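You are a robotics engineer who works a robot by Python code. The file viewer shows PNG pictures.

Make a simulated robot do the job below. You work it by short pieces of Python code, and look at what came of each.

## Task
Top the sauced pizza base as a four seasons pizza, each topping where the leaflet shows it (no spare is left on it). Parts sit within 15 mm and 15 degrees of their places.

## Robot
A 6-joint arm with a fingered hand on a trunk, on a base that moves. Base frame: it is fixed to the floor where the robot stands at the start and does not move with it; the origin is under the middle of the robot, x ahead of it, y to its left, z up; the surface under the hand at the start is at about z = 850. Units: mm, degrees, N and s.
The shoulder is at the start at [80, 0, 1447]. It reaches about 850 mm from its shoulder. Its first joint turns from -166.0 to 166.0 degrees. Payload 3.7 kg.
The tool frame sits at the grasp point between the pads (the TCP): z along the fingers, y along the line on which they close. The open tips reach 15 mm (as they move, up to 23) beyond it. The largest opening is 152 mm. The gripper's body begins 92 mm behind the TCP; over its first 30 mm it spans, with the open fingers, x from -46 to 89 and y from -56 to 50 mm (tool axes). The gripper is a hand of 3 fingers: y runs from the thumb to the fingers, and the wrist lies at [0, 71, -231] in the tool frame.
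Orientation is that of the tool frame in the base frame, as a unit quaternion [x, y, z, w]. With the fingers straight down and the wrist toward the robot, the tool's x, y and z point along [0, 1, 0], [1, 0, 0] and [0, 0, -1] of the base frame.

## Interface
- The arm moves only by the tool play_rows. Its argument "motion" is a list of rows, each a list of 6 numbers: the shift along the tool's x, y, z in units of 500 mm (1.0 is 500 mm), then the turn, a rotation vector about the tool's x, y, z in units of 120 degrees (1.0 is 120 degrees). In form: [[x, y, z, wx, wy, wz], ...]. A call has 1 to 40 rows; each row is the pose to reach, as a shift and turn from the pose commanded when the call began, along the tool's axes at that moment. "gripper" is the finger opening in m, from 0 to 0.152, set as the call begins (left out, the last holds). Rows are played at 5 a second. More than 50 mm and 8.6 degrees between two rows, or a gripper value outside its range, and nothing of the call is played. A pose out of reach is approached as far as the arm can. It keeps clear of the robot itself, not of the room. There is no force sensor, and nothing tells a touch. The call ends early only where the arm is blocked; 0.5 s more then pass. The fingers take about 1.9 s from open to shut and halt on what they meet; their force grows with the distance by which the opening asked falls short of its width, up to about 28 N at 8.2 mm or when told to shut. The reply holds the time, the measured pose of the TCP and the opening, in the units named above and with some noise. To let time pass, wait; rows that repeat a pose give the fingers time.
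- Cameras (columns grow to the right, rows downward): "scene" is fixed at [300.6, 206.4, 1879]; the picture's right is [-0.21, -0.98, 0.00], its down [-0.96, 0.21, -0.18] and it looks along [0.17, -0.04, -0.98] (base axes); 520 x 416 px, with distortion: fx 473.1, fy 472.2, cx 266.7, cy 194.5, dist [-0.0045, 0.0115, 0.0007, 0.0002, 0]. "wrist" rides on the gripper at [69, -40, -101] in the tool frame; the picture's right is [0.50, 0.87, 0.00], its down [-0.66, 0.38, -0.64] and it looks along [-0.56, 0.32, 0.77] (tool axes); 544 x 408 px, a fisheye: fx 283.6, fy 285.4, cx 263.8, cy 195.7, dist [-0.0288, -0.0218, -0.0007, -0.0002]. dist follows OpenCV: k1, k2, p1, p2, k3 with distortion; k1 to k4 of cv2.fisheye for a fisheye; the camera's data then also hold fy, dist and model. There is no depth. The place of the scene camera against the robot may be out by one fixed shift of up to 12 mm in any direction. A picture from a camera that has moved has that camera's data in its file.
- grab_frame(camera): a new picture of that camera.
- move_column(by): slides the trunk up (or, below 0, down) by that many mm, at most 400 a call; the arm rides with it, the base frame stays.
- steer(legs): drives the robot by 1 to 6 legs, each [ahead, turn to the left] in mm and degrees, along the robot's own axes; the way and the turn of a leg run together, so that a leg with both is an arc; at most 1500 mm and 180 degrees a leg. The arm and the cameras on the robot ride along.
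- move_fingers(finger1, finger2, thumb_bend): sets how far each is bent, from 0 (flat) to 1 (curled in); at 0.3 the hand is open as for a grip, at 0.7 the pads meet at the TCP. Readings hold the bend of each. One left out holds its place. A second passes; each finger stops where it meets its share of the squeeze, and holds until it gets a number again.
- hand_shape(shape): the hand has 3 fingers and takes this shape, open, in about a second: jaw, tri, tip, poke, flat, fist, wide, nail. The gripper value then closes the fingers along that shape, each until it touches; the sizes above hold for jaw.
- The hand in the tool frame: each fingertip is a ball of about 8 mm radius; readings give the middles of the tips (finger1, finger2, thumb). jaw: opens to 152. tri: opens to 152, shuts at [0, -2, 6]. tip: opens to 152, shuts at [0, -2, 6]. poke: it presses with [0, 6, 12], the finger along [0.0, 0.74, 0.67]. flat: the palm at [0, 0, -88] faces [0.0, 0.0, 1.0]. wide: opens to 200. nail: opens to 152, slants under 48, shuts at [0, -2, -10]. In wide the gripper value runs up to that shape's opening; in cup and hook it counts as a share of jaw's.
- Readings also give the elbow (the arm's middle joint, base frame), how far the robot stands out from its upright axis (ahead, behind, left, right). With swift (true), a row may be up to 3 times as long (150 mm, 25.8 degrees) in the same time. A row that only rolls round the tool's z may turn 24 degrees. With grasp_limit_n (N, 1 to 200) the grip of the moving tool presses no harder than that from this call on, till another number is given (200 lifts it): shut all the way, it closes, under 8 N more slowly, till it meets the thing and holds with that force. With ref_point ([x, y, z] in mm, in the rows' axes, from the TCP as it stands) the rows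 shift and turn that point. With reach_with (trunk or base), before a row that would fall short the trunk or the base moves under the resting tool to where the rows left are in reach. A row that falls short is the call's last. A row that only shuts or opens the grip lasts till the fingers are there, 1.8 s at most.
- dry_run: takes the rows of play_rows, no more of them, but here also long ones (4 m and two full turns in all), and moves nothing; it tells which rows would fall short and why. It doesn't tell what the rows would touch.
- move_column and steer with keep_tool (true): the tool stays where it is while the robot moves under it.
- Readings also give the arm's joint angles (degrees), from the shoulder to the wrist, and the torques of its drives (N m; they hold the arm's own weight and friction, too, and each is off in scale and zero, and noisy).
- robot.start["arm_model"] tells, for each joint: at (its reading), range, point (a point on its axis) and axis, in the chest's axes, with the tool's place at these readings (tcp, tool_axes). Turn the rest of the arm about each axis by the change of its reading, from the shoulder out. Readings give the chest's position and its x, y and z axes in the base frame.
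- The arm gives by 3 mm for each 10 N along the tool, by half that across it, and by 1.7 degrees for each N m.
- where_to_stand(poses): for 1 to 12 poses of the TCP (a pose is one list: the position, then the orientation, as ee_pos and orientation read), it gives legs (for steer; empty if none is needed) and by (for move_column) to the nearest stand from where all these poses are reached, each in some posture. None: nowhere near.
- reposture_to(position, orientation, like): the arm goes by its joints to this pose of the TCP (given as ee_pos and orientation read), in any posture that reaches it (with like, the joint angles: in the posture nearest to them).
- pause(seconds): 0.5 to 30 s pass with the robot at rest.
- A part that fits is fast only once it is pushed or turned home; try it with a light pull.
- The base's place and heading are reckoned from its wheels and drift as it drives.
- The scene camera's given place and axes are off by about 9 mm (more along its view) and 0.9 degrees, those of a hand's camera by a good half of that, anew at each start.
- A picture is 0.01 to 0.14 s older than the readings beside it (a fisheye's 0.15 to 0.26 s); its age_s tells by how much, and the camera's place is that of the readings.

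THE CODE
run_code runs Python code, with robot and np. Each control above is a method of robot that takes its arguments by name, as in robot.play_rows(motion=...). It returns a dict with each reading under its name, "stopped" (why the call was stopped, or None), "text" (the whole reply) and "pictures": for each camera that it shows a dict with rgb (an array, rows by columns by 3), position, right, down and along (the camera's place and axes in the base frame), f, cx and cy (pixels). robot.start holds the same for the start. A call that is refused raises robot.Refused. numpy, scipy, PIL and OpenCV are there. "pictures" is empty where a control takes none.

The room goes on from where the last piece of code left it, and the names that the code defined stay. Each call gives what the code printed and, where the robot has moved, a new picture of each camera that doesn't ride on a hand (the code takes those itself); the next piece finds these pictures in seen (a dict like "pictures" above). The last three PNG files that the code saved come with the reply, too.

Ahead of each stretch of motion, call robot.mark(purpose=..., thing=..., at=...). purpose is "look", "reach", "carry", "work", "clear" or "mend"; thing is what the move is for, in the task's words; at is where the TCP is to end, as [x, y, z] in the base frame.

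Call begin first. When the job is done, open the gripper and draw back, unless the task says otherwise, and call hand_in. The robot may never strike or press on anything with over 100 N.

Request:
begin()

```text
The code runs in /workdir/runs/start0.
time: 0.0
ee_pos: [518.9, -133.2, 922.4]
orientation: [0.707, 0.707, 0.0, 0.0]
finger_gap: 152.0
shape: jaw
bend: [0.3, 0.3, 0.3]
fingertips: [[73.0, 42.5, 5.8], [-72.8, 42.0, 5.4], [0.3, -83.4, 5.9]]
joint angles: [14.7, 48.8, 0.0, 27.7, -10.4, -115.2, -15.9]
joint torques: [-0.85, 17.85, 2.93, 4.7, -0.02, -1.07, -0.02]
elbow: [351.3, -71.6, 1251.4]
trunk travel left (down, up): [-807.0, 33.0]
robot x, y, heading: [-2.5, 0.2, 0.0]
stands out: [646.0, 268.0, 304.0, 304.0]
chest position: [0.5, -0.1, 1447.7]
chest axes: [[1.0, 0.0, 0.0], [0.0, 1.0, 0.0], [0.0, 0.0, 1.0]]
at 0 s; pictures: scene
```

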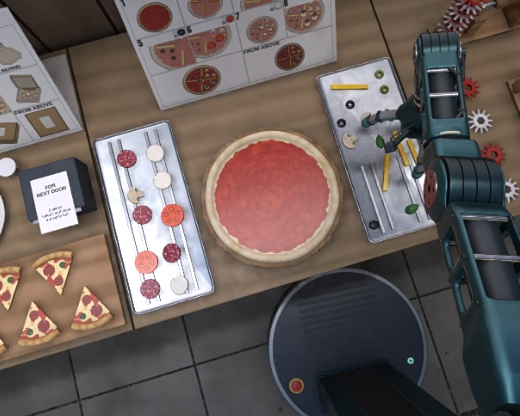

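```python
import numpy as np, cv2
from PIL import Image
print(robot.start.keys())
print({k:v for k,v in robot.start.items() if k not in ('pictures',)})
s=robot.grab_frame(camera='scene'); w=robot.grab_frame(camera='wrist')
print(s.keys()); 
ps=s['pictures']['scene']; pw=w['pictures']['wrist']
for p in (ps,pw): print({k:v for k,v in p.items() if k!='rgb'})
def save(p,name,scale=2,box=None):
    im=Image.fromarray(p['rgb'] if isinstance(p,dict) else p)
    if box: im=im.crop(box)
    im=im.resize((int(im.width*scale),int(im.height*scale)),Image.BICUBIC); im.save(name)
save(ps,'s.png',2.5); save(pw,'w.png',2.5); save(ps,'s_leaf.png',6,(110,0,350,120))
```

```text
dict_keys(['stopped', 'text', 'time', 'ee_pos', 'orientation', 'finger_gap', 'shape', 'bend', 'fingertips', 'joint angles', 'joint torques', 'elbow', 'trunk travel left (down, up)', 'robot x, y, heading', 'stands out', 'chest position', 'chest axes', 'pictures', 'arm_model'])
{'stopped': None, 'text': 'time: 0.0\nee_pos: [518.9, -133.2, 922.4]\norientation: [0.707, 0.707, 0.0, 0.0]\nfinger_gap: 152.0\nshape: jaw\nbend: [0.3, 0.3, 0.3]\nfingertips: [[73.0, 42.5, 5.8], [-72.8, 42.0, 5.4], [0.3, -83.4, 5.9]]\njoint angles: [14.7, 48.8, 0.0, 27.7, -10.4, -115.2, -15.9]\njoint torques: [-0.85, 17.85, 2.93, 4.7, -0.02, -1.07, -0.02]\nelbow: [351.3, -71.6, 1251.4]\ntrunk travel left (down, up): [-807.0, 33.0]\nrobot x, y, heading: [-2.5, 0.2, 0.0]\nstands out: [646.0, 268.0, 304.0, 304.0]\nchest position: [0.5, -0.1, 1447.7]\nchest axes: [[1.0, 0.0, 0.0], [0.0, 1.0, 0.0], [0.0, 0.0, 1.0]]', 'time': 0.0, 'ee_pos': [518.9, -133.2, 922.4], 'orientation': [0.707, 0.707, 0.0, 0.0], 'finger_gap': 152.0, 'shape': 'jaw', 'bend': [0.3, 0.3, 0.3], 'fingertips': [[73.0, 42.5, 5.8], [-72.8, 42.0, 5.4], [0.3, -83.4, 5.9]], 'joint angles':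 [14.7, 48.8, 0.0, 27.7, -10.4, -115.2, -15.9], 'joint torques': [-0.85, 17.85, 2.93, 4.7, -0.02, -1.07, -0.02], 'elbow': [351.3, -71.6, 1251.4], 'trunk travel left (down, up)': [-807.0, 33.0], 'robot x, y, heading': [-2.5, 0.2, 0.0], 'stands out': [646.0, 268.0, 304.0, 304.0], 'chest position': [0.5, -0.1, 1447.7], 'chest axes': [[1.0, 0.0, 0.0], [0.0, 1.0, 0.0], [0.0, 0.0, 1.0]], 'arm_model': {'at': [14.74, 48.81, 0.0, 27.67, -10.41, -115.17, -15.86], 'range': [[-164.0, 164.0], [-66.0, 124.0], [0.0, 0.0], [2.0, 147.0], [-164.0, 164.0], [-115.0, 55.0], [-172.0, 172.0]], 'point': [[79.9, 0.1, 98.3], [79.9, 0.1, 0.1], [154.5, -19.5, -67.4], [350.6, -71.2, -198.3], [421.5, -89.8, -252.0], [588.8, -133.9, -293.6], [543.8, -133.9, -347.2]], 'axis': [[0.0, 0.0, -1.0], [-0.2545, -0.9671, 0.0], [0.0, 0.0, 0.0], [-0.2545, -0.9671, 0.0], [0.9403, -0.2474, -0.2338], [-0.2094, -0.9619, 0.1758], [-0.6427, 0.0, -0.7661]], 'slides': [False, False, False, False, False, False, False], 'tcp': [518.1, -133.9, -524.2], 'tool_axes': [[0.0, 1.0, -0.0001], [1.0, 0.0, 0.0001], [0.0001, -0.0001, -1.0]]}}
dict_keys(['stopped', 'text', 'taken', 'pictures'])
{'position': array([ 300.6,  206.4, 1879. ]), 'right': array([-0.2094, -0.9778,  0.    ]), 'down': array([-0.9625,  0.2061, -0.1766]), 'along': array([ 0.1727, -0.037 , -0.9843]), 'f': 473.1, 'cx': 266.7, 'cy': 194.5, 'fy': 472.2, 'dist': array([-0.0045,  0.0115,  0.0007,  0.0002,  0.    ]), 'model': 'radial', 'age_s': 0.021}
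{'position': array([ 478.6,  -64.1, 1024.8]), 'right': array([8.665e-01, 4.993e-01, 1.000e-04]), 'down': array([ 0.382 , -0.6631,  0.6438]), 'along': array([ 0.3214, -0.5577, -0.7652]), 'f': 283.6, 'cx': 263.8, 'cy': 195.7, 'fy': 285.4, 'dist': array([-0.0288, -0.0218, -0.0007, -0.0002]), 'model': 'fisheye', 'age_s': 0.243}
at 0 s; pictures: s.png, w.png, s_leaf.png
```

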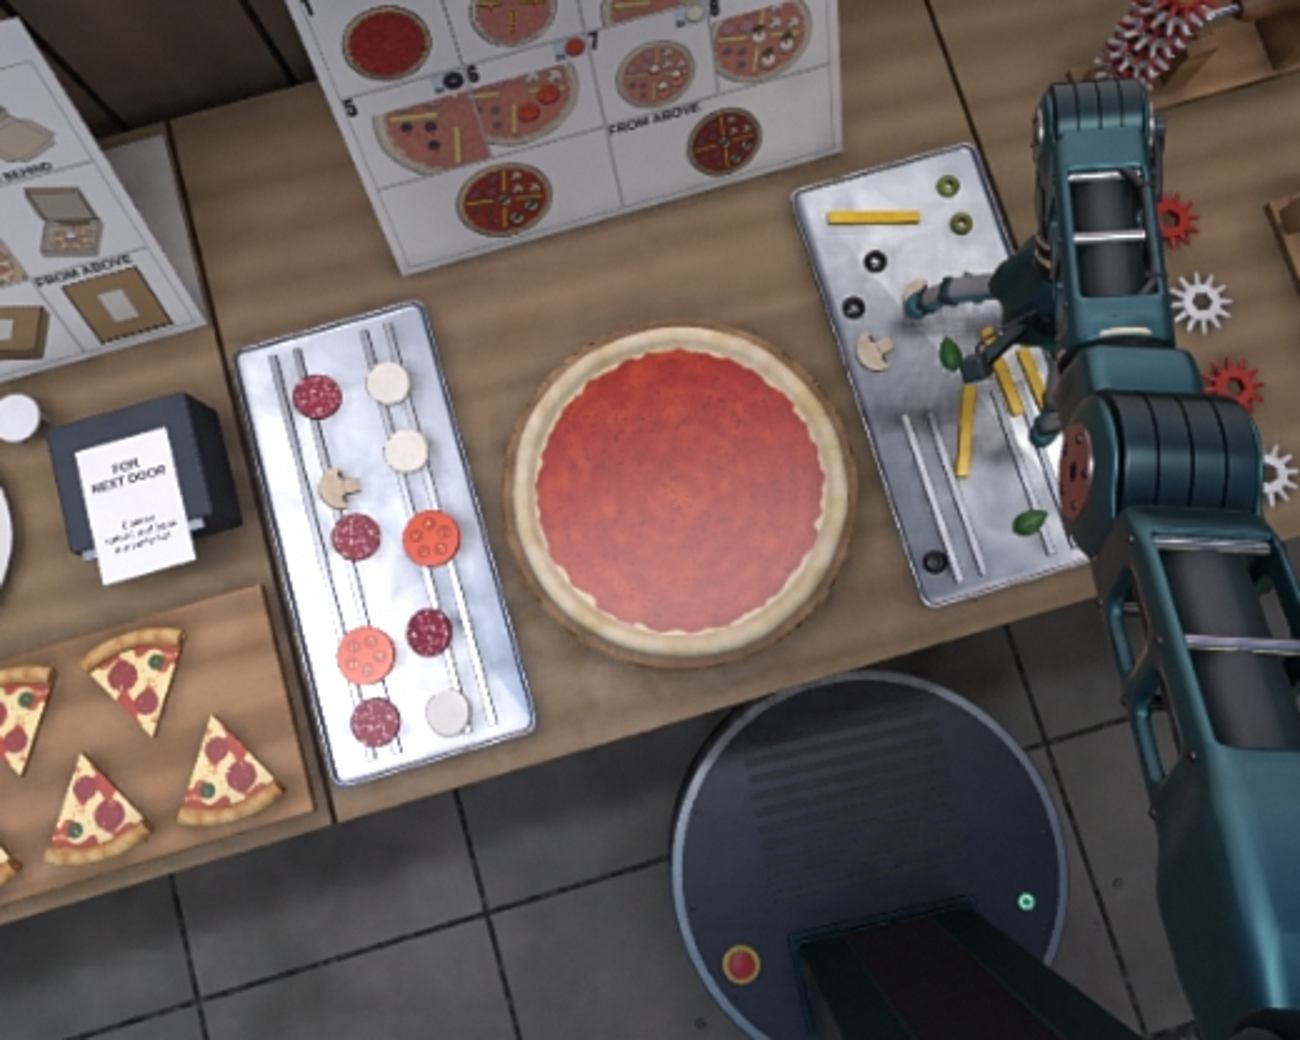

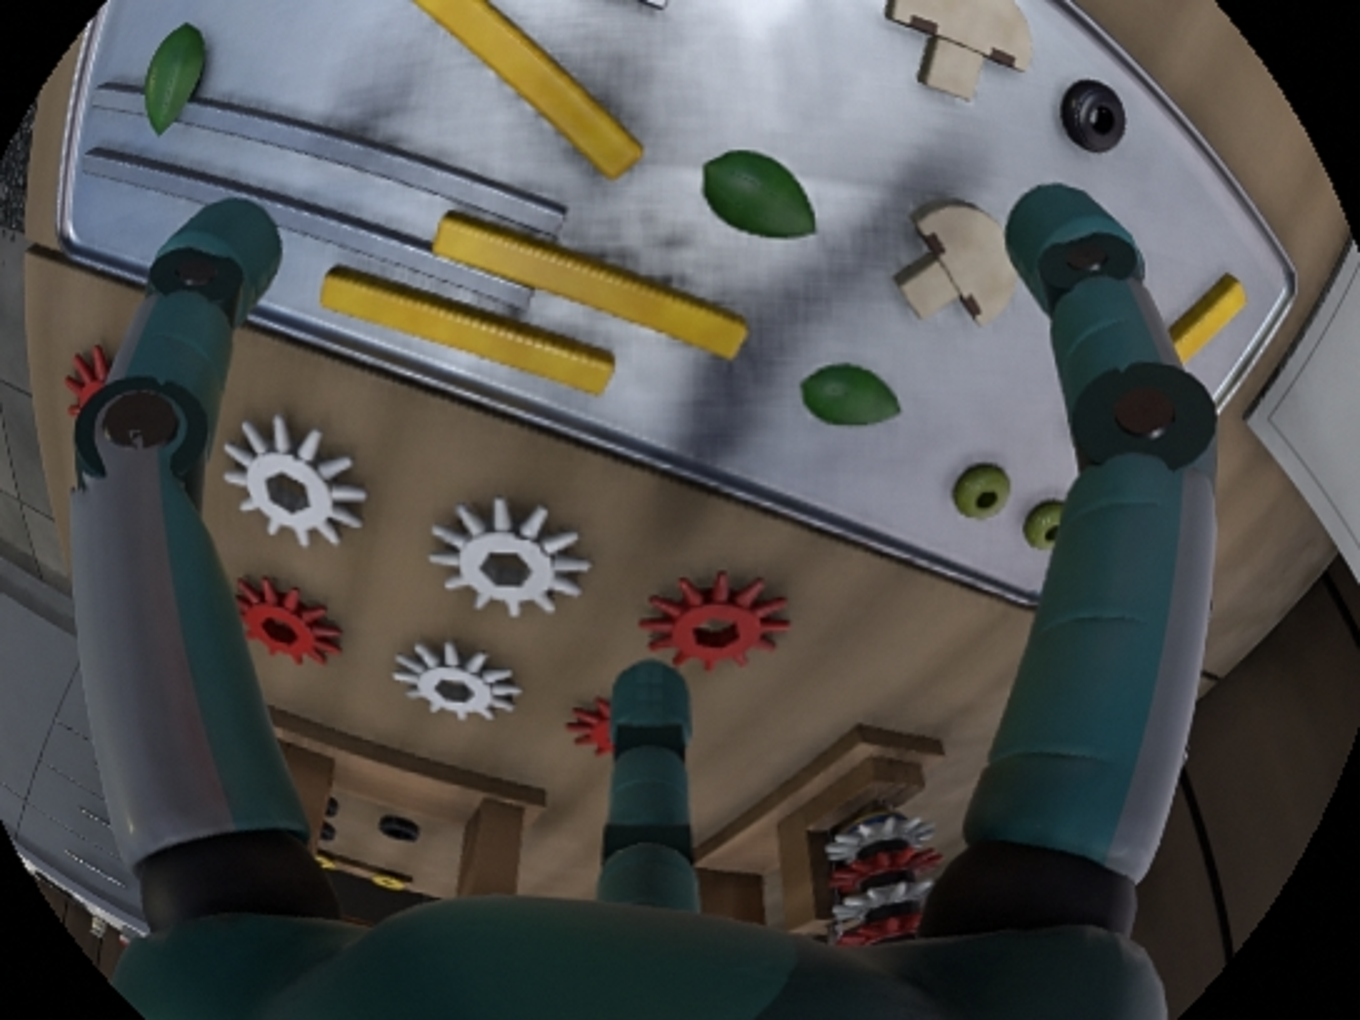

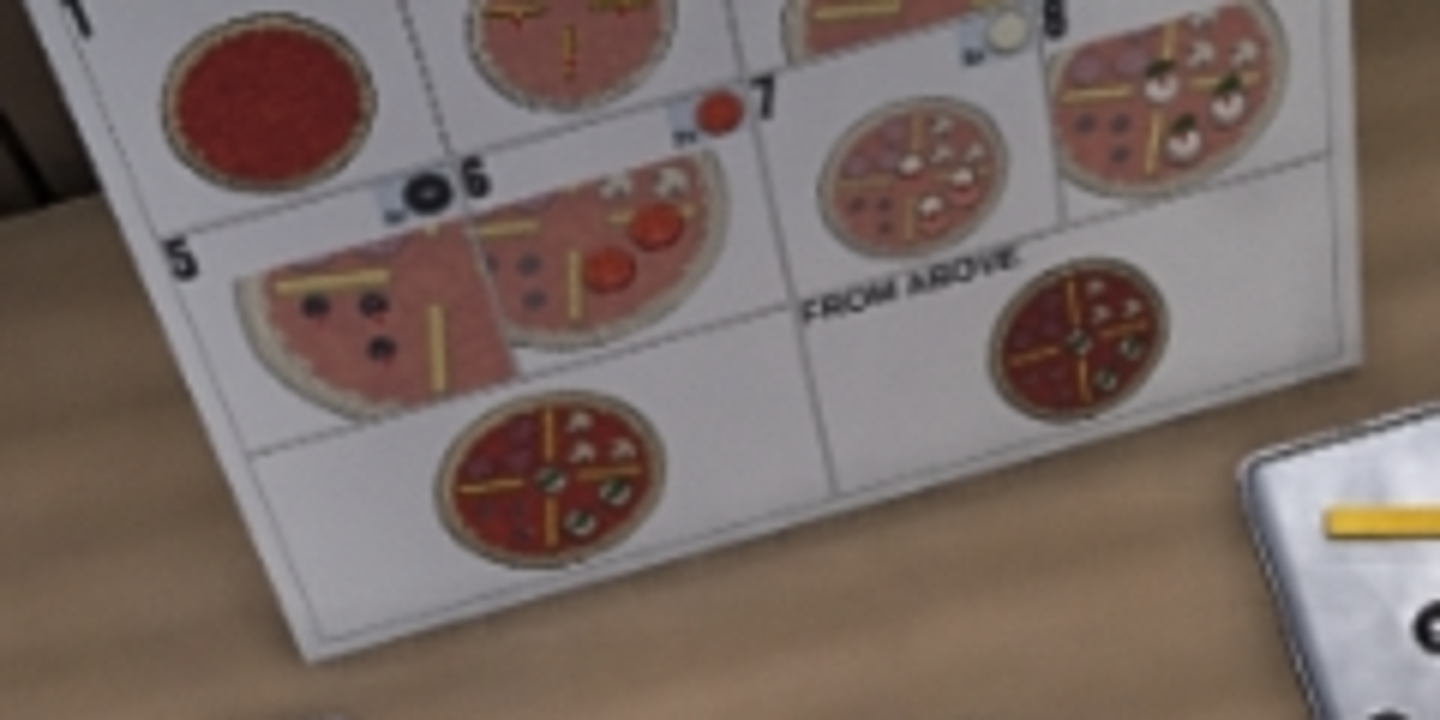

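```python
from scipy.spatial.transform import Rotation as Rot
from PIL import ImageDraw
def camR(p): return np.array([p['right'],p['down'],p['along']],float)
def proj(p,X):
    X=np.asarray(X,float); sh=X.shape[:-1]; X=X.reshape(-1,3)
    c=(X-p['position'])@camR(p).T
    d=p['dist']
    if p['model']=='fisheye':
        r=np.hypot(c[:,0],c[:,1])+1e-9; th=np.arctan2(r,c[:,2])
        td=th*(1+d[0]*th**2+d[1]*th**4+d[2]*th**6+d[3]*th**8)
        u=p['f']*td*c[:,0]/r+p['cx']; v=p['fy']*td*c[:,1]/r+p['cy']
        bad=th>1.45; u[bad]=-1e4; v[bad]=-1e4
    else:
        x=c[:,0]/c[:,2]; y=c[:,1]/c[:,2]; r2=x*x+y*y
        k=1+d[0]*r2+d[1]*r2**2+d[4]*r2**3
        u=p['f']*(x*k+2*d[2]*x*y+d[3]*(r2+2*x*x))+p['cx']; v=p['fy']*(y*k+d[2]*(r2+2*y*y)+2*d[3]*x*y)+p['cy']
    return np.stack([u,v],-1).reshape(sh+(2,))
def ray(p,uv):
    uv=np.asarray(uv,float).reshape(-1,2); d=p['dist']
    x=(uv[:,0]-p['cx'])/p['f']; y=(uv[:,1]-p['cy'])/p['fy']
    if p['model']=='fisheye':
        td=np.hypot(x,y)+1e-12; th=td.copy()
        for i in range(30): th=td/(1+d[0]*th**2+d[1]*th**4+d[2]*th**6+d[3]*th**8)
        c=np.stack([np.sin(th)*x/td,np.sin(th)*y/td,np.cos(th)],-1)
    else:
        K=np.array([[p['f'],0,p['cx']],[0,p['fy'],p['cy']],[0,0,1]])
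        n=cv2.undistortPoints(uv.reshape(-1,1,2),K,np.array(d)).reshape(-1,2)
        c=np.c_[n,np.ones(len(n))]; c/=np.linalg.norm(c,axis=1)[:,None]
    return c@camR(p)
def hit(p,uv,z):
    r=ray(p,uv); t=(z-p['position'][2])/r[:,2]
    o=p['position']+r*t[:,None]
    return o[0] if np.ndim(uv)==1 else o
def avg(cam,n=8):
    fs=[robot.grab_frame(camera=cam)['pictures'][cam] for i in range(n)]
    p=dict(fs[-1]); p['rgb']=np.clip(np.mean([f['rgb'].astype(float) for f in fs],0)+.5,0,255).astype(np.uint8)
    for k in ('position','right','down','along'): p[k]=np.mean([f[k] for f in fs],0)
    return p
def top(p,z,x0,x1,y0,y1,s=2,name=None,grid=50,marks=()):
    # image up = +x, left = +y
    xs=x1-(np.arange(int((x1-x0)*s))+.5)/s; ys=y1-(np.arange(int((y1-y0)*s))+.5)/s
    X,Y=np.meshgrid(xs,ys,indexing='ij'); uv=proj(p,np.stack([X,Y,np.full_like(X,z)],-1)).astype(np.float32)
    im=cv2.remap(p['rgb'],uv[...,0],uv[...,1],cv2.INTER_CUBIC)
    if name:
        I=Image.fromarray(im.copy()); D=ImageDraw.Draw(I,'RGBA')
        if grid:
            for x in range(int(np.ceil(x0/grid)*grid),int(x1)+1,grid):
                D.line([(0,(x1-x)*s),(I.width,(x1-x)*s)],fill=(0,255,255,70)); D.text((2,(x1-x)*s+1),str(x),fill=(255,255,0,255))
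            for y in range(int(np.ceil(y0/grid)*grid),int(y1)+1,grid):
                D.line([((y1-y)*s,0),((y1-y)*s,I.height)],fill=(0,255,255,70)); D.text(((y1-y)*s+2,2),str(y),fill=(255,255,0,255))
        for m in marks:
            u,v=(y1-m[1])*s,(x1-m[0])*s
            D.line([(u-6,v),(u+6,v)],fill=(0,255,0,255)); D.line([(u,v-6),(u,v+6)],fill=(0,255,0,255))
        I.save(name)
    return im
S0=avg('scene',16); W0=avg('wrist',8)
top(S0,855,250,780,-260,560,2,'t.png')
top(W0,855,250,780,-300,60,2.5,'tw.png')
save(S0,'s_leaf.png',6,(110,0,350,120))
print(robot.grab_frame(camera='scene')['text'])
```

```text
taken
at 0 s; pictures: t.png, tw.png, s_leaf.png
```

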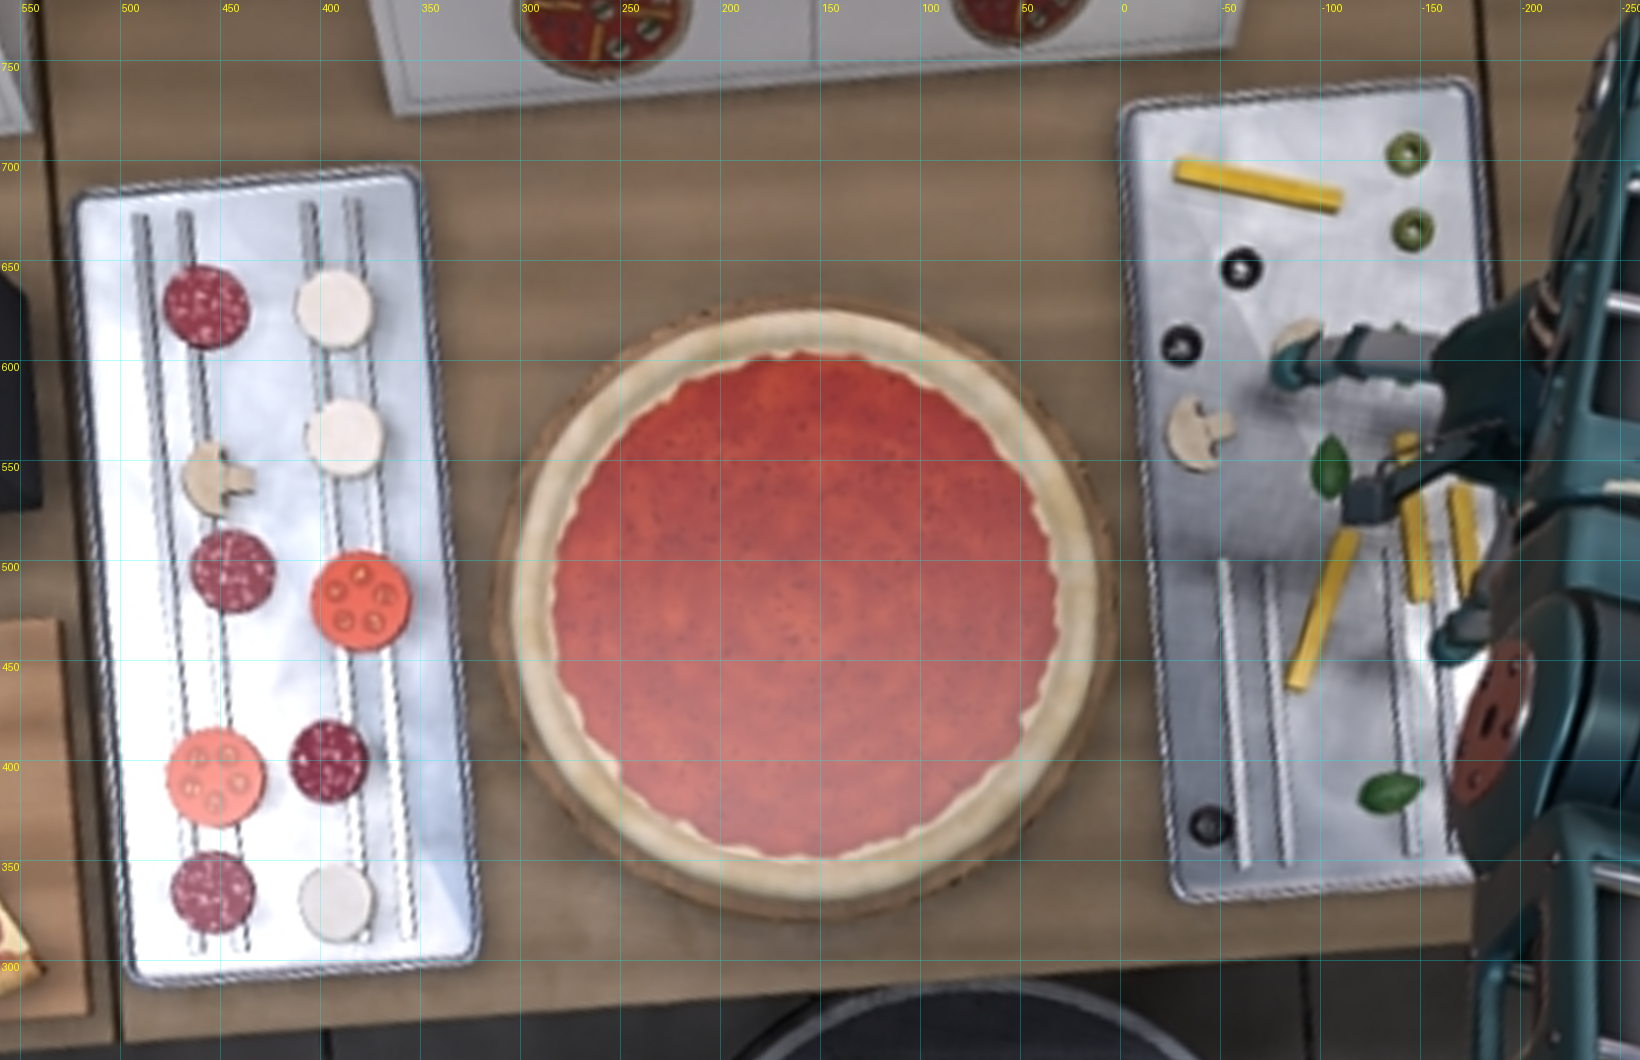

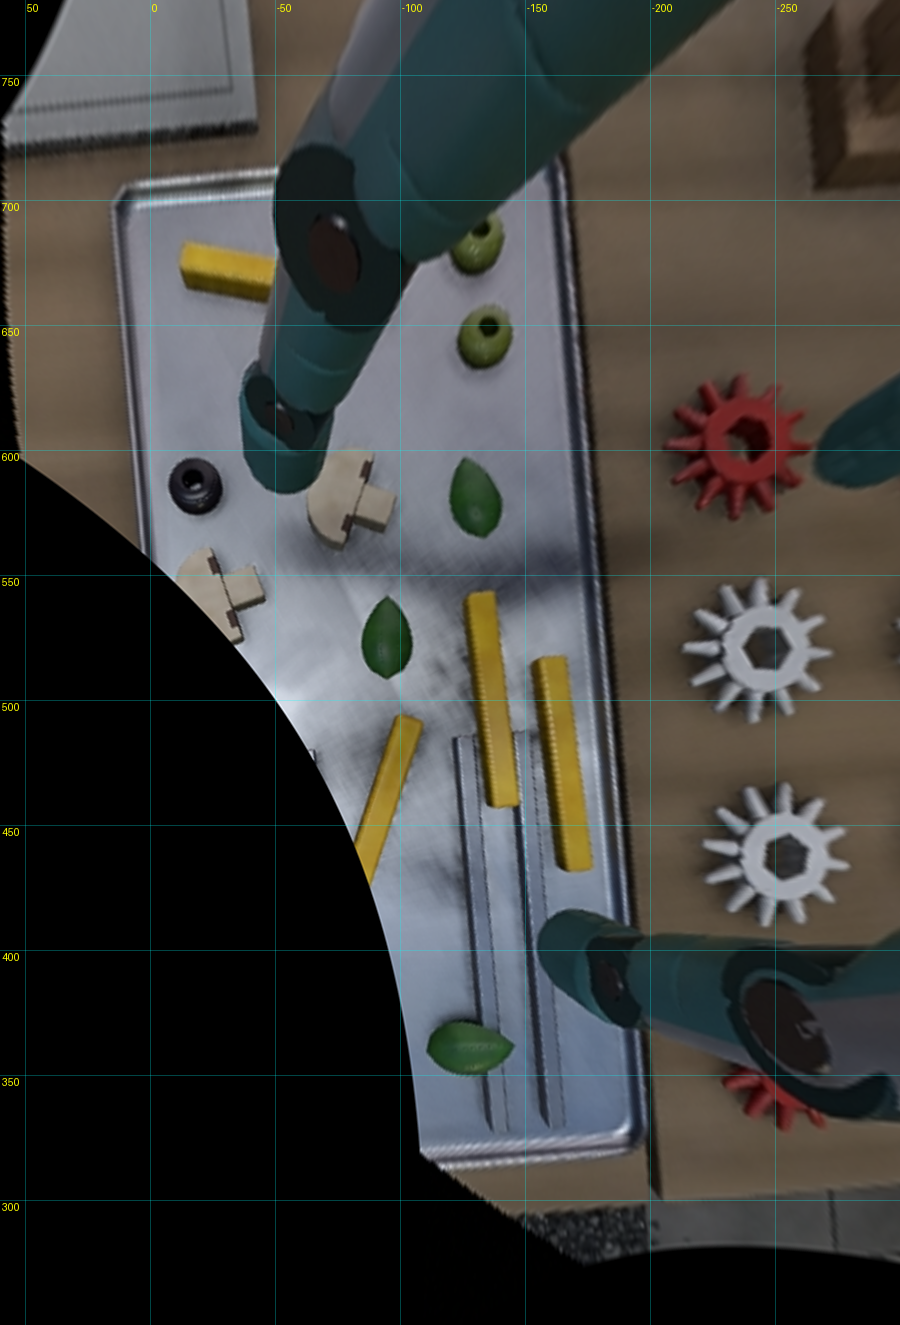

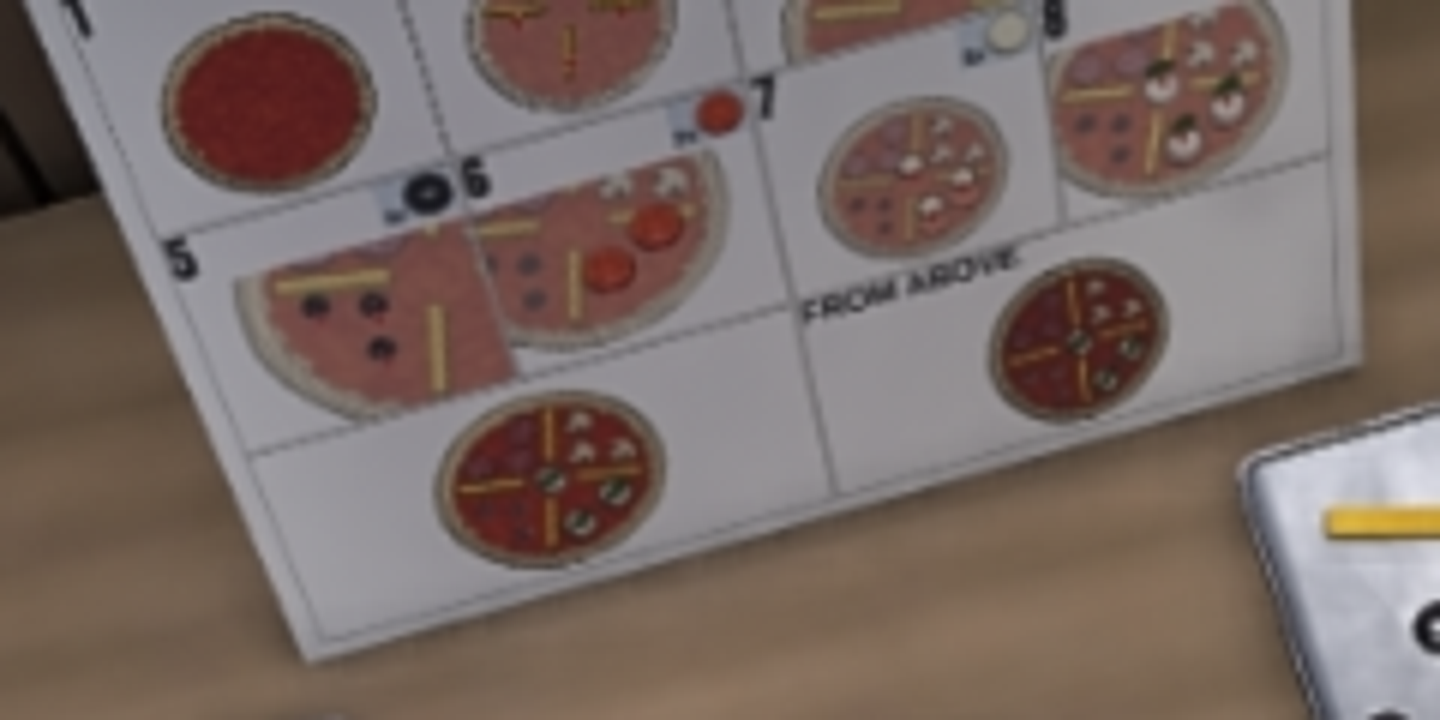

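```python
A=hit(S0,[161.2,109.6],850); B=hit(S0,[336.6,60.3],850); print(A,B,np.linalg.norm(A-B))
rl=ray(S0,[[161.2,109.6],[113.3,0]]); rr=ray(S0,[[336.6,60.3],[334.6,0]])
nl=np.cross(*rl); nr=np.cross(*rr); up=np.cross(nl,nr); up/=np.linalg.norm(up); up*=np.sign(up[2]); print(up, up@(B-A)/np.linalg.norm(B-A))
def plane(p,O,ex,ey,u0,u1,v0,v1,s,name=None):
    us=u0+(np.arange(int((u1-u0)*s))+.5)/s; vs=v1-(np.arange(int((v1-v0)*s))+.5)/s
    V,U=np.meshgrid(vs,us,indexing='ij'); X=O+U[...,None]*ex+V[...,None]*ey
    uv=proj(p,X).astype(np.float32); im=cv2.remap(p['rgb'],uv[...,0],uv[...,1],cv2.INTER_CUBIC)
    if name: Image.fromarray(im).save(name)
    return im
ex=(B-A)/np.linalg.norm(B-A); ey=up-ex*(up@ex); ey/=np.linalg.norm(ey)
im=plane(S0,A,ex,ey,-10,440,-10,320,3.5)
Image.fromarray(np.clip(im.astype(float)*1.6,0,255).astype(np.uint8)).save('l.png')
```

```text
[724.7757413  362.08081372 850.        ] [758.37947745 -58.18686057 850.        ] 421.60897658348193
[0.46376251 0.04801623 0.88465743] -0.010899950820107503
at 0 s; pictures: l.png
```

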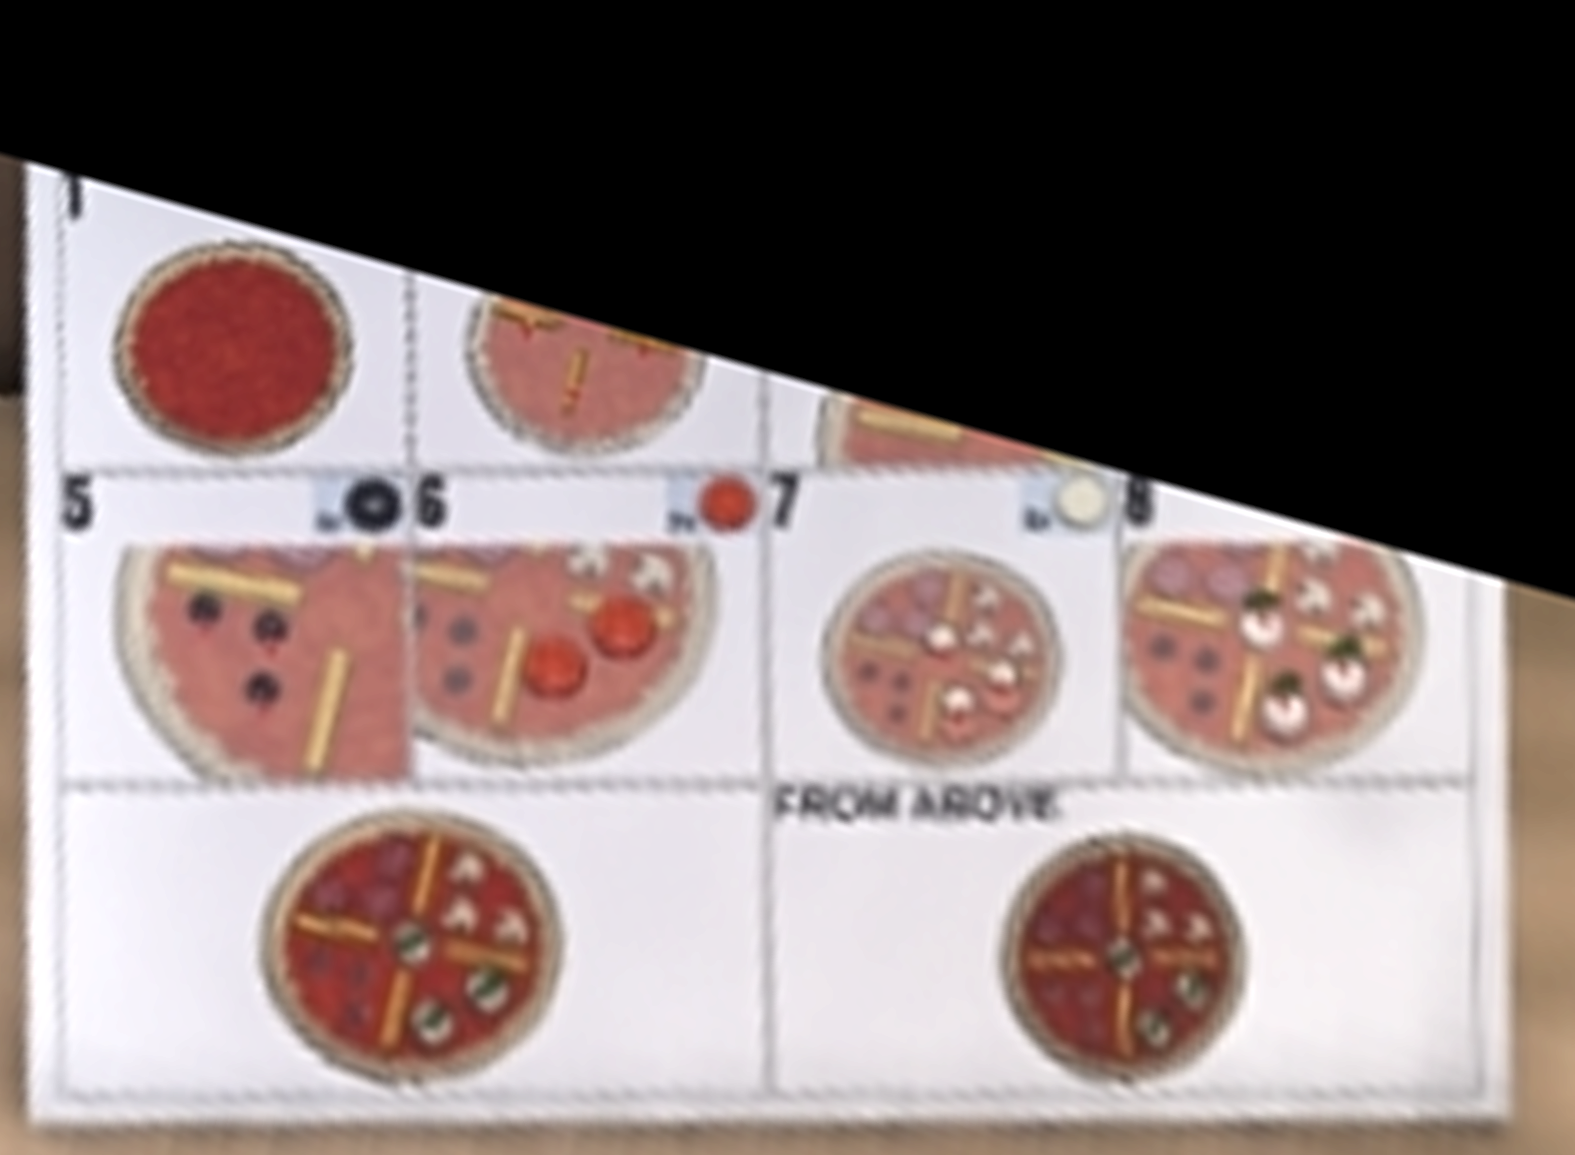

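```python
from scipy.optimize import least_squares
AM=robot.start['arm_model']; q0=np.array(AM['at']); QR=np.array(AM['range']); PT=np.array(AM['point']); AX=np.array(AM['axis'])
JI=[0,1,3,4,5,6]
def rodr(a,t):
    a=a/np.linalg.norm(a); K=np.array([[0,-a[2],a[1]],[a[2],0,-a[0]],[-a[1],a[0],0]]); return np.eye(3)+np.sin(t)*K+(1-np.cos(t))*K@K
def fk(q,full=False):
    R=np.eye(3); t=np.zeros(3); ax=[];pt=[]
    for i in JI:
        ax.append(R@AX[i]); pt.append(R@PT[i]+t)
        Ri=rodr(AX[i],np.radians(q[i]-q0[i])); t=R@(PT[i]-Ri@PT[i])+t; R=R@Ri
    P=R@np.array(AM['tcp'])+t; RR=R@np.array(AM['tool_axes']).T
    return (P,RR,np.array(ax),np.array(pt)) if full else (P,RR)
def ik(P,R,chest,head=0,qi=None,it=60):
    H=Rot.from_euler('z',head,degrees=True).as_matrix()
    Pl=H.T@(np.array(P,float)-chest); Rl=H.T@R
    q=(q0 if qi is None else np.array(qi,float)).copy()
    for k in range(it):
        p,r,ax,pt=fk(q,True)
        e=np.r_[Pl-p,200*Rot.from_matrix(Rl@r.T).as_rotvec()]
        if np.linalg.norm(e)<0.2: break
        J=np.r_[np.cross(ax,p-pt).T,200*ax.T]
        dq=np.degrees(np.linalg.solve(J.T@J+30*np.eye(6),J.T@e)); m=np.abs(dq).max()
        if m>20: dq*=20/m
        q[JI]+=dq; q=np.clip(q,QR[:,0],QR[:,1])
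    return q,np.linalg.norm(e)
R0=np.array([[0,1,0],[1,0,0],[0,0,-1.]])
def Ry(yaw): return Rot.from_euler('z',yaw,degrees=True).as_matrix()@R0
def yawscan(P,chest,head=0):
    out={}
    for sg in (1,-1):
        q=None
        for yw in range(0,sg*271,sg*15):
            q,e=ik(P,Ry(yw),chest,head,q); out[yw]=(e<1,q.copy())
    return out
pts={'pepFar':(667,-58),'pep':(475,-165),'ol':(346,-35),'ctr':(456,168),'pzfar':(545,168),'pznear':(370,168),'mozFar':(604,402),'mush':(520,463),'salNear':(313,463)}
for chest in ([0,0,1447],[0,0,1300],[0,0,1200],[0,150,1300],[0,150,1200]):
    print(chest)
    for k,v in pts.items():
        o=yawscan([*v,865],np.array(chest,float))
        print('  %8s'%k,''.join('#' if o[y][0] else ('.' if y else '0') for y in sorted(o)))
print(hit(S0,[[268,352],[427,345],[347,268]],300))
```

```text
[0, 0, 1447]
    pepFar ..................0..................
       pep .....###########..###########........
        ol ......#######.....0....#######.......
       ctr ........########################.....
     pzfar ........######....0.......######.....
    pznear .........#######..0......#######.....
    mozFar ..................0..................
      mush ..................0..................
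   salNear ......####........0................##
[0, 0, 1300]
    pepFar .......####.......0......#####.......
       pep ......#####.......0....#####.........
        ol ......#####.......0......#####.......
       ctr .........#####....0.......######.....
     pzfar ........#######...0......######......
    pznear .........#####....0.........####.....
    mozFar ..................0..................
      mush ..........#.......0.............#....
   salNear ...........#########.....#.........##
[0, 0, 1200]
    pepFar ######............0............#####.
       pep ......###.........0......###.........
        ol ..................0..................
       ctr .........###......0.........###......
     pzfar ........#####.....0........####......
    pznear ..................0............#.....
    mozFar .........##.......0............##....
      mush ..........###.....0...........###....
   salNear ...........#####..0..........#####...
[0, 150, 1300]
    pepFar ..###.............0.......###........
       pep ###...............0.#######..........
        ol .....####.........0....#####.........
       ctr .......#####......0......#####.......
     pzfar .......######.....0.....######.......
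    pznear .......####.......0.......####.......
    mozFar ...#####.....#....0..............####
      mush .#######........#.0......#.......####
   salNear ...........#####..0..........#####...
[0, 150, 1200]
    pepFar ......####........0......####........
       pep .....####.........0...#####..........
        ol ..................0..................
       ctr .......###........0.........##.......
     pzfar .......####.......0.......####.......
    pznear ..................0..................
    mozFar .........######...0......#.......####
      mush ...#####..........0....#.........####
   salNear ...........##.....0............##....
[[  75.37450741  250.37908426  300.        ]
 [ -10.19167994 -252.73748666  300.        ]
 [ 280.92614687  -60.26216209  300.        ]]
at 0 s; pictures: none, as the robot has not moved
```

```python
# wrist centre & analytic-ish IK
def seeds():
    return [np.array([0,40,0,60,a,b,c],float) for a in (-120,-50,0,50,120) for b in (-70,30) for c in (-120,0,120)]
WC=np.array([0,71,-231.])
print(fk(q0)[0]+fk(q0)[1]@WC, PT[5])
qz=np.array([0,0,0,0,0,0,0.]); p,r,ax,pt=fk(qz,True); print(p,r.round(2),ax.round(3),pt.round(1))
```

```text
[ 589.0769 -133.8769 -293.1929] [ 588.8 -133.9 -293.6]
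[ 1.73925950e+02  6.16435479e-02 -8.25079613e+02] [[-0.    0.77  0.64]
 [ 1.    0.    0.  ]
 [ 0.    0.64 -0.77]] [[ 0.  0. -1.]
 [-0. -1.  0.]
 [-0. -1. -0.]
 [-0.  0. -1.]
 [ 0. -1. -0.]
 [ 0.  0. -1.]] [[ 7.990e+01  1.000e-01  9.830e+01]
 [ 7.990e+01  1.000e-01  1.000e-01]
 [ 1.149e+02  0.000e+00 -3.412e+02]
 [ 7.990e+01  1.000e-01 -4.250e+02]
 [ 7.990e+01  0.000e+00 -6.030e+02]
 [ 7.980e+01  0.000e+00 -6.730e+02]]
at 0 s; pictures: none, as the robot has not moved
```

```python
Rz0=fk(qz)[1]; WCt=Rz0.T@(np.array([79.9,0,-603.0])-fk(qz)[0]); print(WCt)
rz=lambda a: Rot.from_euler('z',a,degrees=True).as_matrix(); ry=lambda a: Rot.from_euler('y',a,degrees=True).as_matrix()
L1=np.hypot(35,341.3); L2=np.hypot(35,261.8); a1=np.degrees(np.arctan2(35,341.3)); a2=np.degrees(np.arctan2(35,261.8))
def aik(P,R,chest,head=0,margin=0):
    H=rz(head); Pl=H.T@(np.array(P,float)-chest); Rl=H.T@R
    W=Pl+Rl@WCt-np.array([79.9,0,0]); d=np.linalg.norm(W); h=np.hypot(W[0],W[1])
    c=(d*d-L1*L1-L2*L2)/(2*L1*L2)
    if abs(c)>1: return []
    b=np.degrees(np.arccos(c)); q4=b+a1+a2
    q1=-np.degrees(np.arctan2(W[1],W[0]))
    q2=np.degrees(np.arctan2(h,-W[2])-np.arctan2(L2*np.sin(np.radians(b)),L1+L2*c))-a1
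    M=(rz(-q1)@ry(-q2-q4)).T@Rl@Rz0.T
    e=Rot.from_matrix(M).as_euler('ZYZ',degrees=True)
    out=[]
    for a in (e,np.array([e[0]+180,-e[1],e[2]+180])):
        a=(-a+180)%360-180
        q=np.array([q1,q2,0,q4,*a])
        m=np.minimum(q-QR[:,0],QR[:,1]-q)[JI].min()
        if m>=margin and b>12: out.append(q)
    return out
print(aik([518.9,-133.2,922.4],R0,np.array([0.5,0,1447.7]),margin=-1))
def scan(P,chest,head=0):
    s=''
    for y in range(-180,180,10):
        o=aik(P,Ry(y),np.array(chest,float),head,2)
        s+=('B' if len(o)==2 else ('n' if o[0][5]<0 else 'p')) if o else ('|' if y%90==0 else '.')
    return s
for chest,hd in (([0,0,1447],0),([0,0,1300],0),([0,0,1200],0),([0,150,1447],0),([0,150,1350],0),([0,150,1250],0)):
    print(chest,hd)
    for k,v in pts.items(): print('  %8s'%k,scan([*v,865],chest,hd))
```

```text
[-4.04241514e-02  7.07415699e+01 -2.30555563e+02]
[array([  14.66245526,   49.17724706,    0.        ,   26.63137788,
        -10.3060562 , -114.52792295,  -15.64264903])]
[0, 0, 1447] 0
    pepFar |........|........|........|........
       pep nnnnnnnnnnnnn.....|nnnnnnnnnnnnnnn.n
        ol nnnnnnnnnn........|......nnnnnnnnnn.
       ctr nn..nnnnnnnnnnnnnn|....nnnnnnnnnnnnn
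     pzfar Bn.nBnnnnnn.......|........|..nnnnnn
    pznear nnn.nnnnnnnnnnn...|........|nnnnnnnn
    mozFar |........|........|........|........
      mush |........|........|........|........
   salNear nnnBBn.nnBBnn.....|........|........
[0, 0, 1300] 0
    pepFar |nnnnnn..|........|........|.nnnnnn.
       pep nnnnnnn..|........|.......nnnnnnn..n
        ol |nnnnn...|........|........|.nnnnnn.
       ctr nn..nnnnnnn.......|........|...nnnnn
     pzfar nn.nnnnnnnnnn.....|........|nnnnnnnn
    pznear nn...nnnnnn.......|........|....nnnn
    mozFar |........|........|........|........
      mush |........|........|........|........
   salNear nnnnnn..nnnnnnnnnnn........|...nnnnn
[0, 0, 1200] 0
    pepFar |nnnnnnnn|........|........nnnnnnnn.
       pep nnnn.....|........|........|.nnnn...
        ol |........|........|........|........
       ctr n...nnnn.|........|........|......nn
     pzfar n...nnnnnn........|........|...nnnnn
    pznear |........|........|........|........
    mozFar |.n..n...|........|........|........
      mush nnnn..nnnn........|........|........
   salNear nnnnnn..nnnnnnn...|........|.......n
[0, 150, 1447] 0
    pepFar |........|........|........|........
       pep nnnn.....|........|......nnnnBBn.nBB
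        ol nnnnnnnn.|........|...nnnnnnnnnn..nn
       ctr |nnnnnnnnnnnn.....|.....nnnnnnnnnnnn
     pzfar |nnnnnnnnnn.......|.......nnnnnnnnnn
    pznear |nnnnnnnnnnn......|.......nnnnnnnnnn
    mozFar |........|........|........|........
      mush BBn..nBB.|........|........|........
   salNear nnnnn..nnnnnnnnnnnn........|.nnnnnnn
[0, 150, 1350] 0
    pepFar |........|........|........|........
       pep nnnnnnnnn|........|.nnnnnnnnnnnn.nnn
        ol nnnnn....|........|......nnnnnnn..nn
       ctr |.nnnnnnnn........|........|nnnnnnnn
     pzfar |.nnnnnnnnnn......|.......nnnnnnnnnn
    pznear |.nnnnnnn|........|........|.nnnnnnn
    mozFar nn..nnnnn|........|........|.....nnn
      mush nnn..nnnnnnnn.....|........|...nnnnn
   salNear nnnnn..nnnnnnnn...|........|.....nnn
[0, 150, 1250] 0
    pepFar nnnn.....|........|........|.nnnnn.n
       pep nnnnnn...|........|.....nnnnnnnn..nn
        ol nn.......|........|........|nnnn..nn
       ctr |.nnnnn..|........|........|...nnnnn
     pzfar |.nnnnnnn|........|........|.nnnnnnn
    pznear |.nnn....|........|........|....nnnn
    mozFar nn..nnnnnnnn......|........|..nnnnnn
      mush nnn..nnnnnnnnnn...|........|.nnnnnnn
   salNear nnnnn..nnnnn......|........|........
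at 0 s; pictures: none, as the robot has not moved
```

```python
from scipy.spatial.transform import Slerp
CAMP=np.array([69,-40,-101.])
Rs=Rot.from_quat(robot.start['orientation']).as_matrix(); Ps=np.array(robot.start['ee_pos'])
fs=[robot.grab_frame(camera='wrist') for i in range(5)]
for f in fs: print(f['taken'], f['pictures']['wrist']['position'],f['pictures']['wrist']['along'])
CAMR=camR(W0)@Rs   # rows: cam axes in tool frame
print(CAMR, Rs.T@(W0['position']-Ps))
def camat(P,R):
    p=dict(W0); p['position']=P+R@CAMP; M=CAMR@R.T; p['right'],p['down'],p['along']=M; return p
LA=A+np.array([-27,13,0]); nrm=np.cross(ex,ey); print(nrm)
def lookpose(u,v,D,tilt,yaw,offv=14):
    T=LA+u*ex+v*ey
    Rr=Rot.from_rotvec(np.radians(tilt)*np.array([np.sin(np.radians(4.6)),-np.cos(np.radians(4.6)),0])).as_matrix()@Ry(yaw)
    M=CAMR@Rr.T; d=M[2]*np.cos(np.radians(offv))-M[1]*np.sin(np.radians(offv))
    C=T-D*d; return C-Rr@CAMP,Rr
def preview(P,R,name):
    p=camat(P,R); I=Image.fromarray(W0['rgb']).resize((1088,816)); D=ImageDraw.Draw(I)
    for u in (9,110,210,311,412):
        D.line([tuple(x) for x in 2*proj(p,np.array([LA+u*ex+v*ey for v in np.linspace(8,280,20)]))],fill=(255,0,0),width=2)
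    for v in (8,96,186,276,297):
        D.line([tuple(x) for x in 2*proj(p,np.array([LA+u*ex+v*ey for u in np.linspace(9,412,20)]))],fill=(255,0,0),width=2)
    I.save(name)
PL,RL=lookpose(262,140,255,36,64.6,13)
print(PL,aik(PL,RL,np.array([0,0,1447.])))
for t in ([73,42,6],[-73,42,6],[0,-84,6],[-46,50,-92]): print((PL+RL@np.array(t)-LA)@nrm)
preview(PL,RL,'pv.png')
```

```text
[ 478.6  -64.1 1024.8] [ 0.3214 -0.5577 -0.7652]
 [ 478.6  -64.1 1024.8] [ 0.3214 -0.5577 -0.7652]
 [ 478.6  -64.1 1024.8] [ 0.3214 -0.5577 -0.7652]
 [ 478.6  -64.1 1024.8] [ 0.3214 -0.5577 -0.7652]
 [ 478.6  -64.1 1024.8] [ 0.3214 -0.5577 -0.7652]
[[ 4.993e-01  8.665e-01 -1.000e-04]
 [-6.631e-01  3.820e-01 -6.438e-01]
 [-5.577e-01  3.214e-01  7.652e-01]] [  69.1  -40.3 -102.4]
[-0.88189538 -0.07051454  0.46614186]
[ 680.58181492  111.04480411 1054.5156801 ] [array([ -18.48129389,   42.25249657,    0.        ,   64.93890329,
        -36.65683815, -100.96312893,  -44.2906475 ])]
142.41495349584815
86.52760872074818
142.25380871883328
183.01830806787302
at 0 s; pictures: pv.png
```

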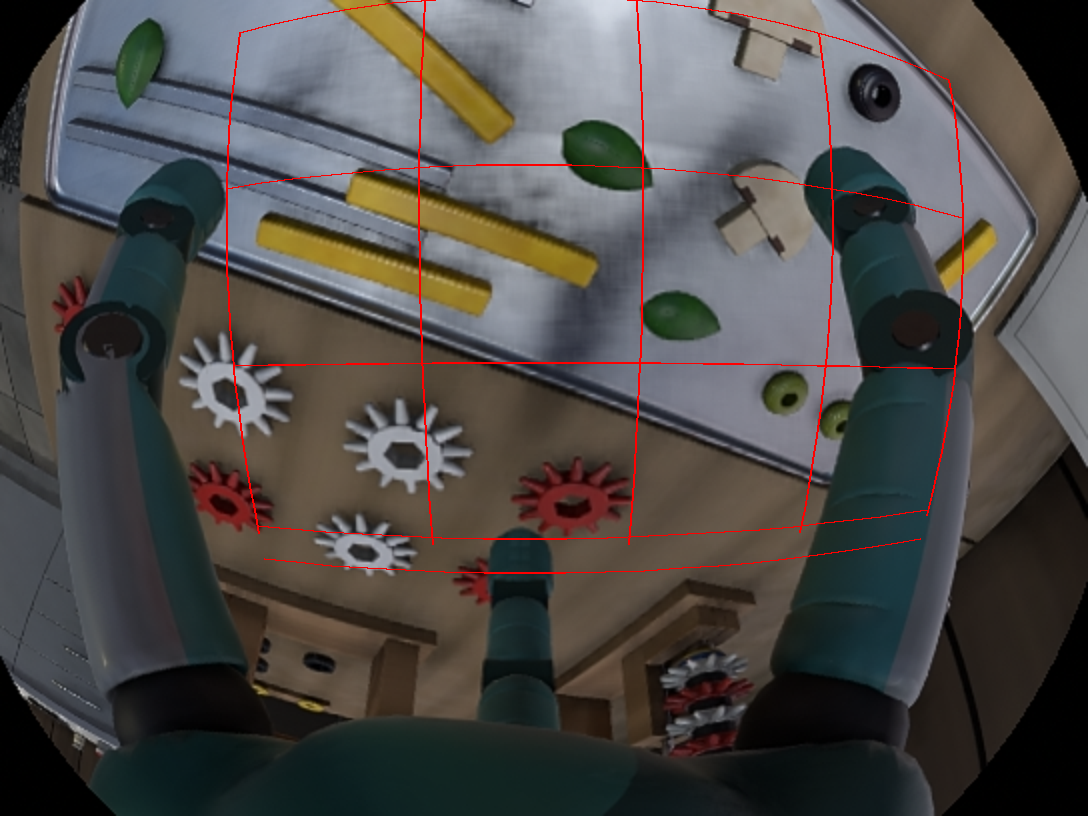

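```python
from scipy.ndimage import gaussian_filter1d
class St: pass
G=St(); G.P=Ps.copy(); G.R=R0.copy(); G.last=robot.start; G.log=[]
def meas(r): return np.array(r['ee_pos'],float),Rot.from_quat(r['orientation']).as_matrix()
def mkpath(wps,vmax=46,wmax=7.9,blend=25,acc=22,vend=None,start=None,vstart=None):
    """wps: list of (P,R); returns list of poses, smooth, with ramps"""
    W=[start or (G.P,G.R)]+[(np.array(p,float),r) for p,r in wps]
    k=vmax/wmax; Pp=[W[0][0]]; Q=[Rot.from_matrix(W[0][1]).as_quat()]
    for (p0,r0),(p1,r1) in zip(W[:-1],W[1:]):
        rv=Rot.from_matrix(r1@r0.T).as_rotvec(); L=max(np.linalg.norm(p1-p0),k*np.degrees(np.linalg.norm(rv))); n=max(int(np.ceil(L)),1)
        ts=np.arange(1,n+1)/n
        qs=(Rot.from_rotvec(ts[:,None]*rv)*Rot.from_matrix(r0)).as_quat()
        for t,q in zip(ts,qs):
            Pp.append(p0+t*(p1-p0)); Q.append(q if q@Q[-1]>0 else -q)
    Pp=np.array(Pp); Q=np.array(Q)
    if len(W)>2 and blend>0:
        m=int(3*blend)
        def sm(a):
            b=np.r_[np.repeat(a[:1],m,0),a,np.repeat(a[-1:],m,0)]
            return gaussian_filter1d(b,blend/2.,axis=0,mode='nearest')
        Pp=sm(Pp); Q=sm(Q); Q/=np.linalg.norm(Q,axis=1)[:,None]
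    RQ=Rot.from_quat(Q); da=np.degrees((RQ[1:]*RQ[:-1].inv()).magnitude())
    s=np.r_[0,np.cumsum(np.maximum(np.linalg.norm(np.diff(Pp,axis=0),axis=1),k*da)+1e-9)]; L=s[-1]
    ve=vend if vend else acc*0.6; vs=vstart if vstart else acc*0.7
    n=1
    while True:
        i=np.arange(n); v=np.minimum(np.minimum(vs+acc*i,ve+acc*0.7*(n-1-i)),vmax)
        if v.sum()>=L: break
        n+=1
    ss=np.cumsum(v)*L/v.sum(); out=[]
    for x in ss:
        p=np.array([np.interp(x,s,Pp[:,j]) for j in range(3)]); q=np.array([np.interp(x,s,Q[:,j]) for j in range(4)])
        out.append((p,Rot.from_quat(q).as_matrix()))
    out[-1]=W[-1]
    return out
def rows(poses):
    return [[*(G.R.T@(p-G.P)/500),*(np.degrees(Rot.from_matrix(G.R.T@r).as_rotvec())/120)] for p,r in poses]
def chestpose(r=None):
    r=r or G.last; ax=r['chest axes']; return np.array(r['chest position'],float),np.degrees(np.arctan2(ax[0][1],ax[0][0]))
def check(poses,chest=None,head=None,q=None,verbose=True):
    c,h=chestpose(); c=c if chest is None else chest; h=h if head is None else head
    q=np.array(G.last['joint angles'] if q is None else q,float); ok=True; qs=[]
    for i,(p,r) in enumerate(poses):
        o=aik(p,r,c,h,0)
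        if not o:
            ok=False
            if verbose: print('row',i,'no ik',p.round())
            continue
        n=min(o,key=lambda a:np.abs(a-q).max())
        if np.abs(n-q).max()>30:
            ok=False
            if verbose: print('row',i,'jump',q.round(),n.round())
        q=n; qs.append(n)
    if verbose and qs: print('n',len(poses),'q end',q.round(),'min',np.min(qs,0).round(),'max',np.max(qs,0).round())
    return ok
def play(poses,gripper=None,quiet=False,**kw):
    m=[[float(x) for x in r] for r in rows(poses)]
    if gripper is not None: kw['gripper']=float(gripper)/1000
    r=robot.play_rows(motion=m,**kw); G.last=r
    P,R=meas(r); G.P,G.R=poses[-1][0].copy(),poses[-1][1].copy()
    e=P-G.P; er=np.degrees(Rot.from_matrix(R@G.R.T).as_rotvec())
    G.log.append((r['time'],G.P.copy(),G.R.copy(),P,R,r['fingertips']))
    if not quiet or r['stopped']: print('t',r['time'],'pos',P,'err',e.round(1),er.round(2),'gap',r['finger_gap'],'stopped',r['stopped'])
    if r['stopped']: print(r['text'])
    return r
def dry(poses):
    r=robot.dry_run(motion=[[float(x) for x in r] for r in rows(poses)]); print(r['text']); return r
PL,RL=lookpose(268,128,240,34,64.6,11)
print(PL,[(PL+RL@np.array(t)-LA)@nrm for t in ([73,42,6],[-73,42,6],[0,-84,6])])
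preview(PL,RL,'pv.png')
path=mkpath([(PL,RL)])
check(path); dry(path)
```

```text
[ 687.52693009  105.588868   1032.80223254] [np.float64(127.95957063186366), np.float64(68.14747483084855), np.float64(127.79160146329957)]
row 0 no ik [ 525. -125.  926.]
row 1 no ik [ 538. -106.  935.]
row 2 no ik [555. -82. 946.]
row 3 no ik [572. -58. 957.]
row 4 no ik [589. -34. 968.]
row 5 no ik [606. -10. 979.]
row 6 jump [  15.   49.    0.   28.  -10. -115.  -16.] [  -8.   41.    0.   58.  -27. -113.  -33.]
n 12 q end [-18.  44.   0.  57. -36. -97. -42.] min [ -18.   41.    0.   57.  -36. -113.  -42.] max [ -8.  44.   0.  59. -27. -97. -33.]
would fall short: row 2, 3, 4, 5, 6, 7, 8 (row 2: joint 5 at its end (1 is at the shoulder); short by 25.0 mm and 6.0 degrees; another posture of the arm reaches the last pose; with reach_with the robot looks for a place from which the rows are in reach)
fingertips at the last pose, as now bent (base frame): [[649.0, 175.0, 1005.0], [760.0, 111.0, 1075.0], [661.0, 30.0, 1005.0]]
at 0 s; pictures: scene, pv.png
```

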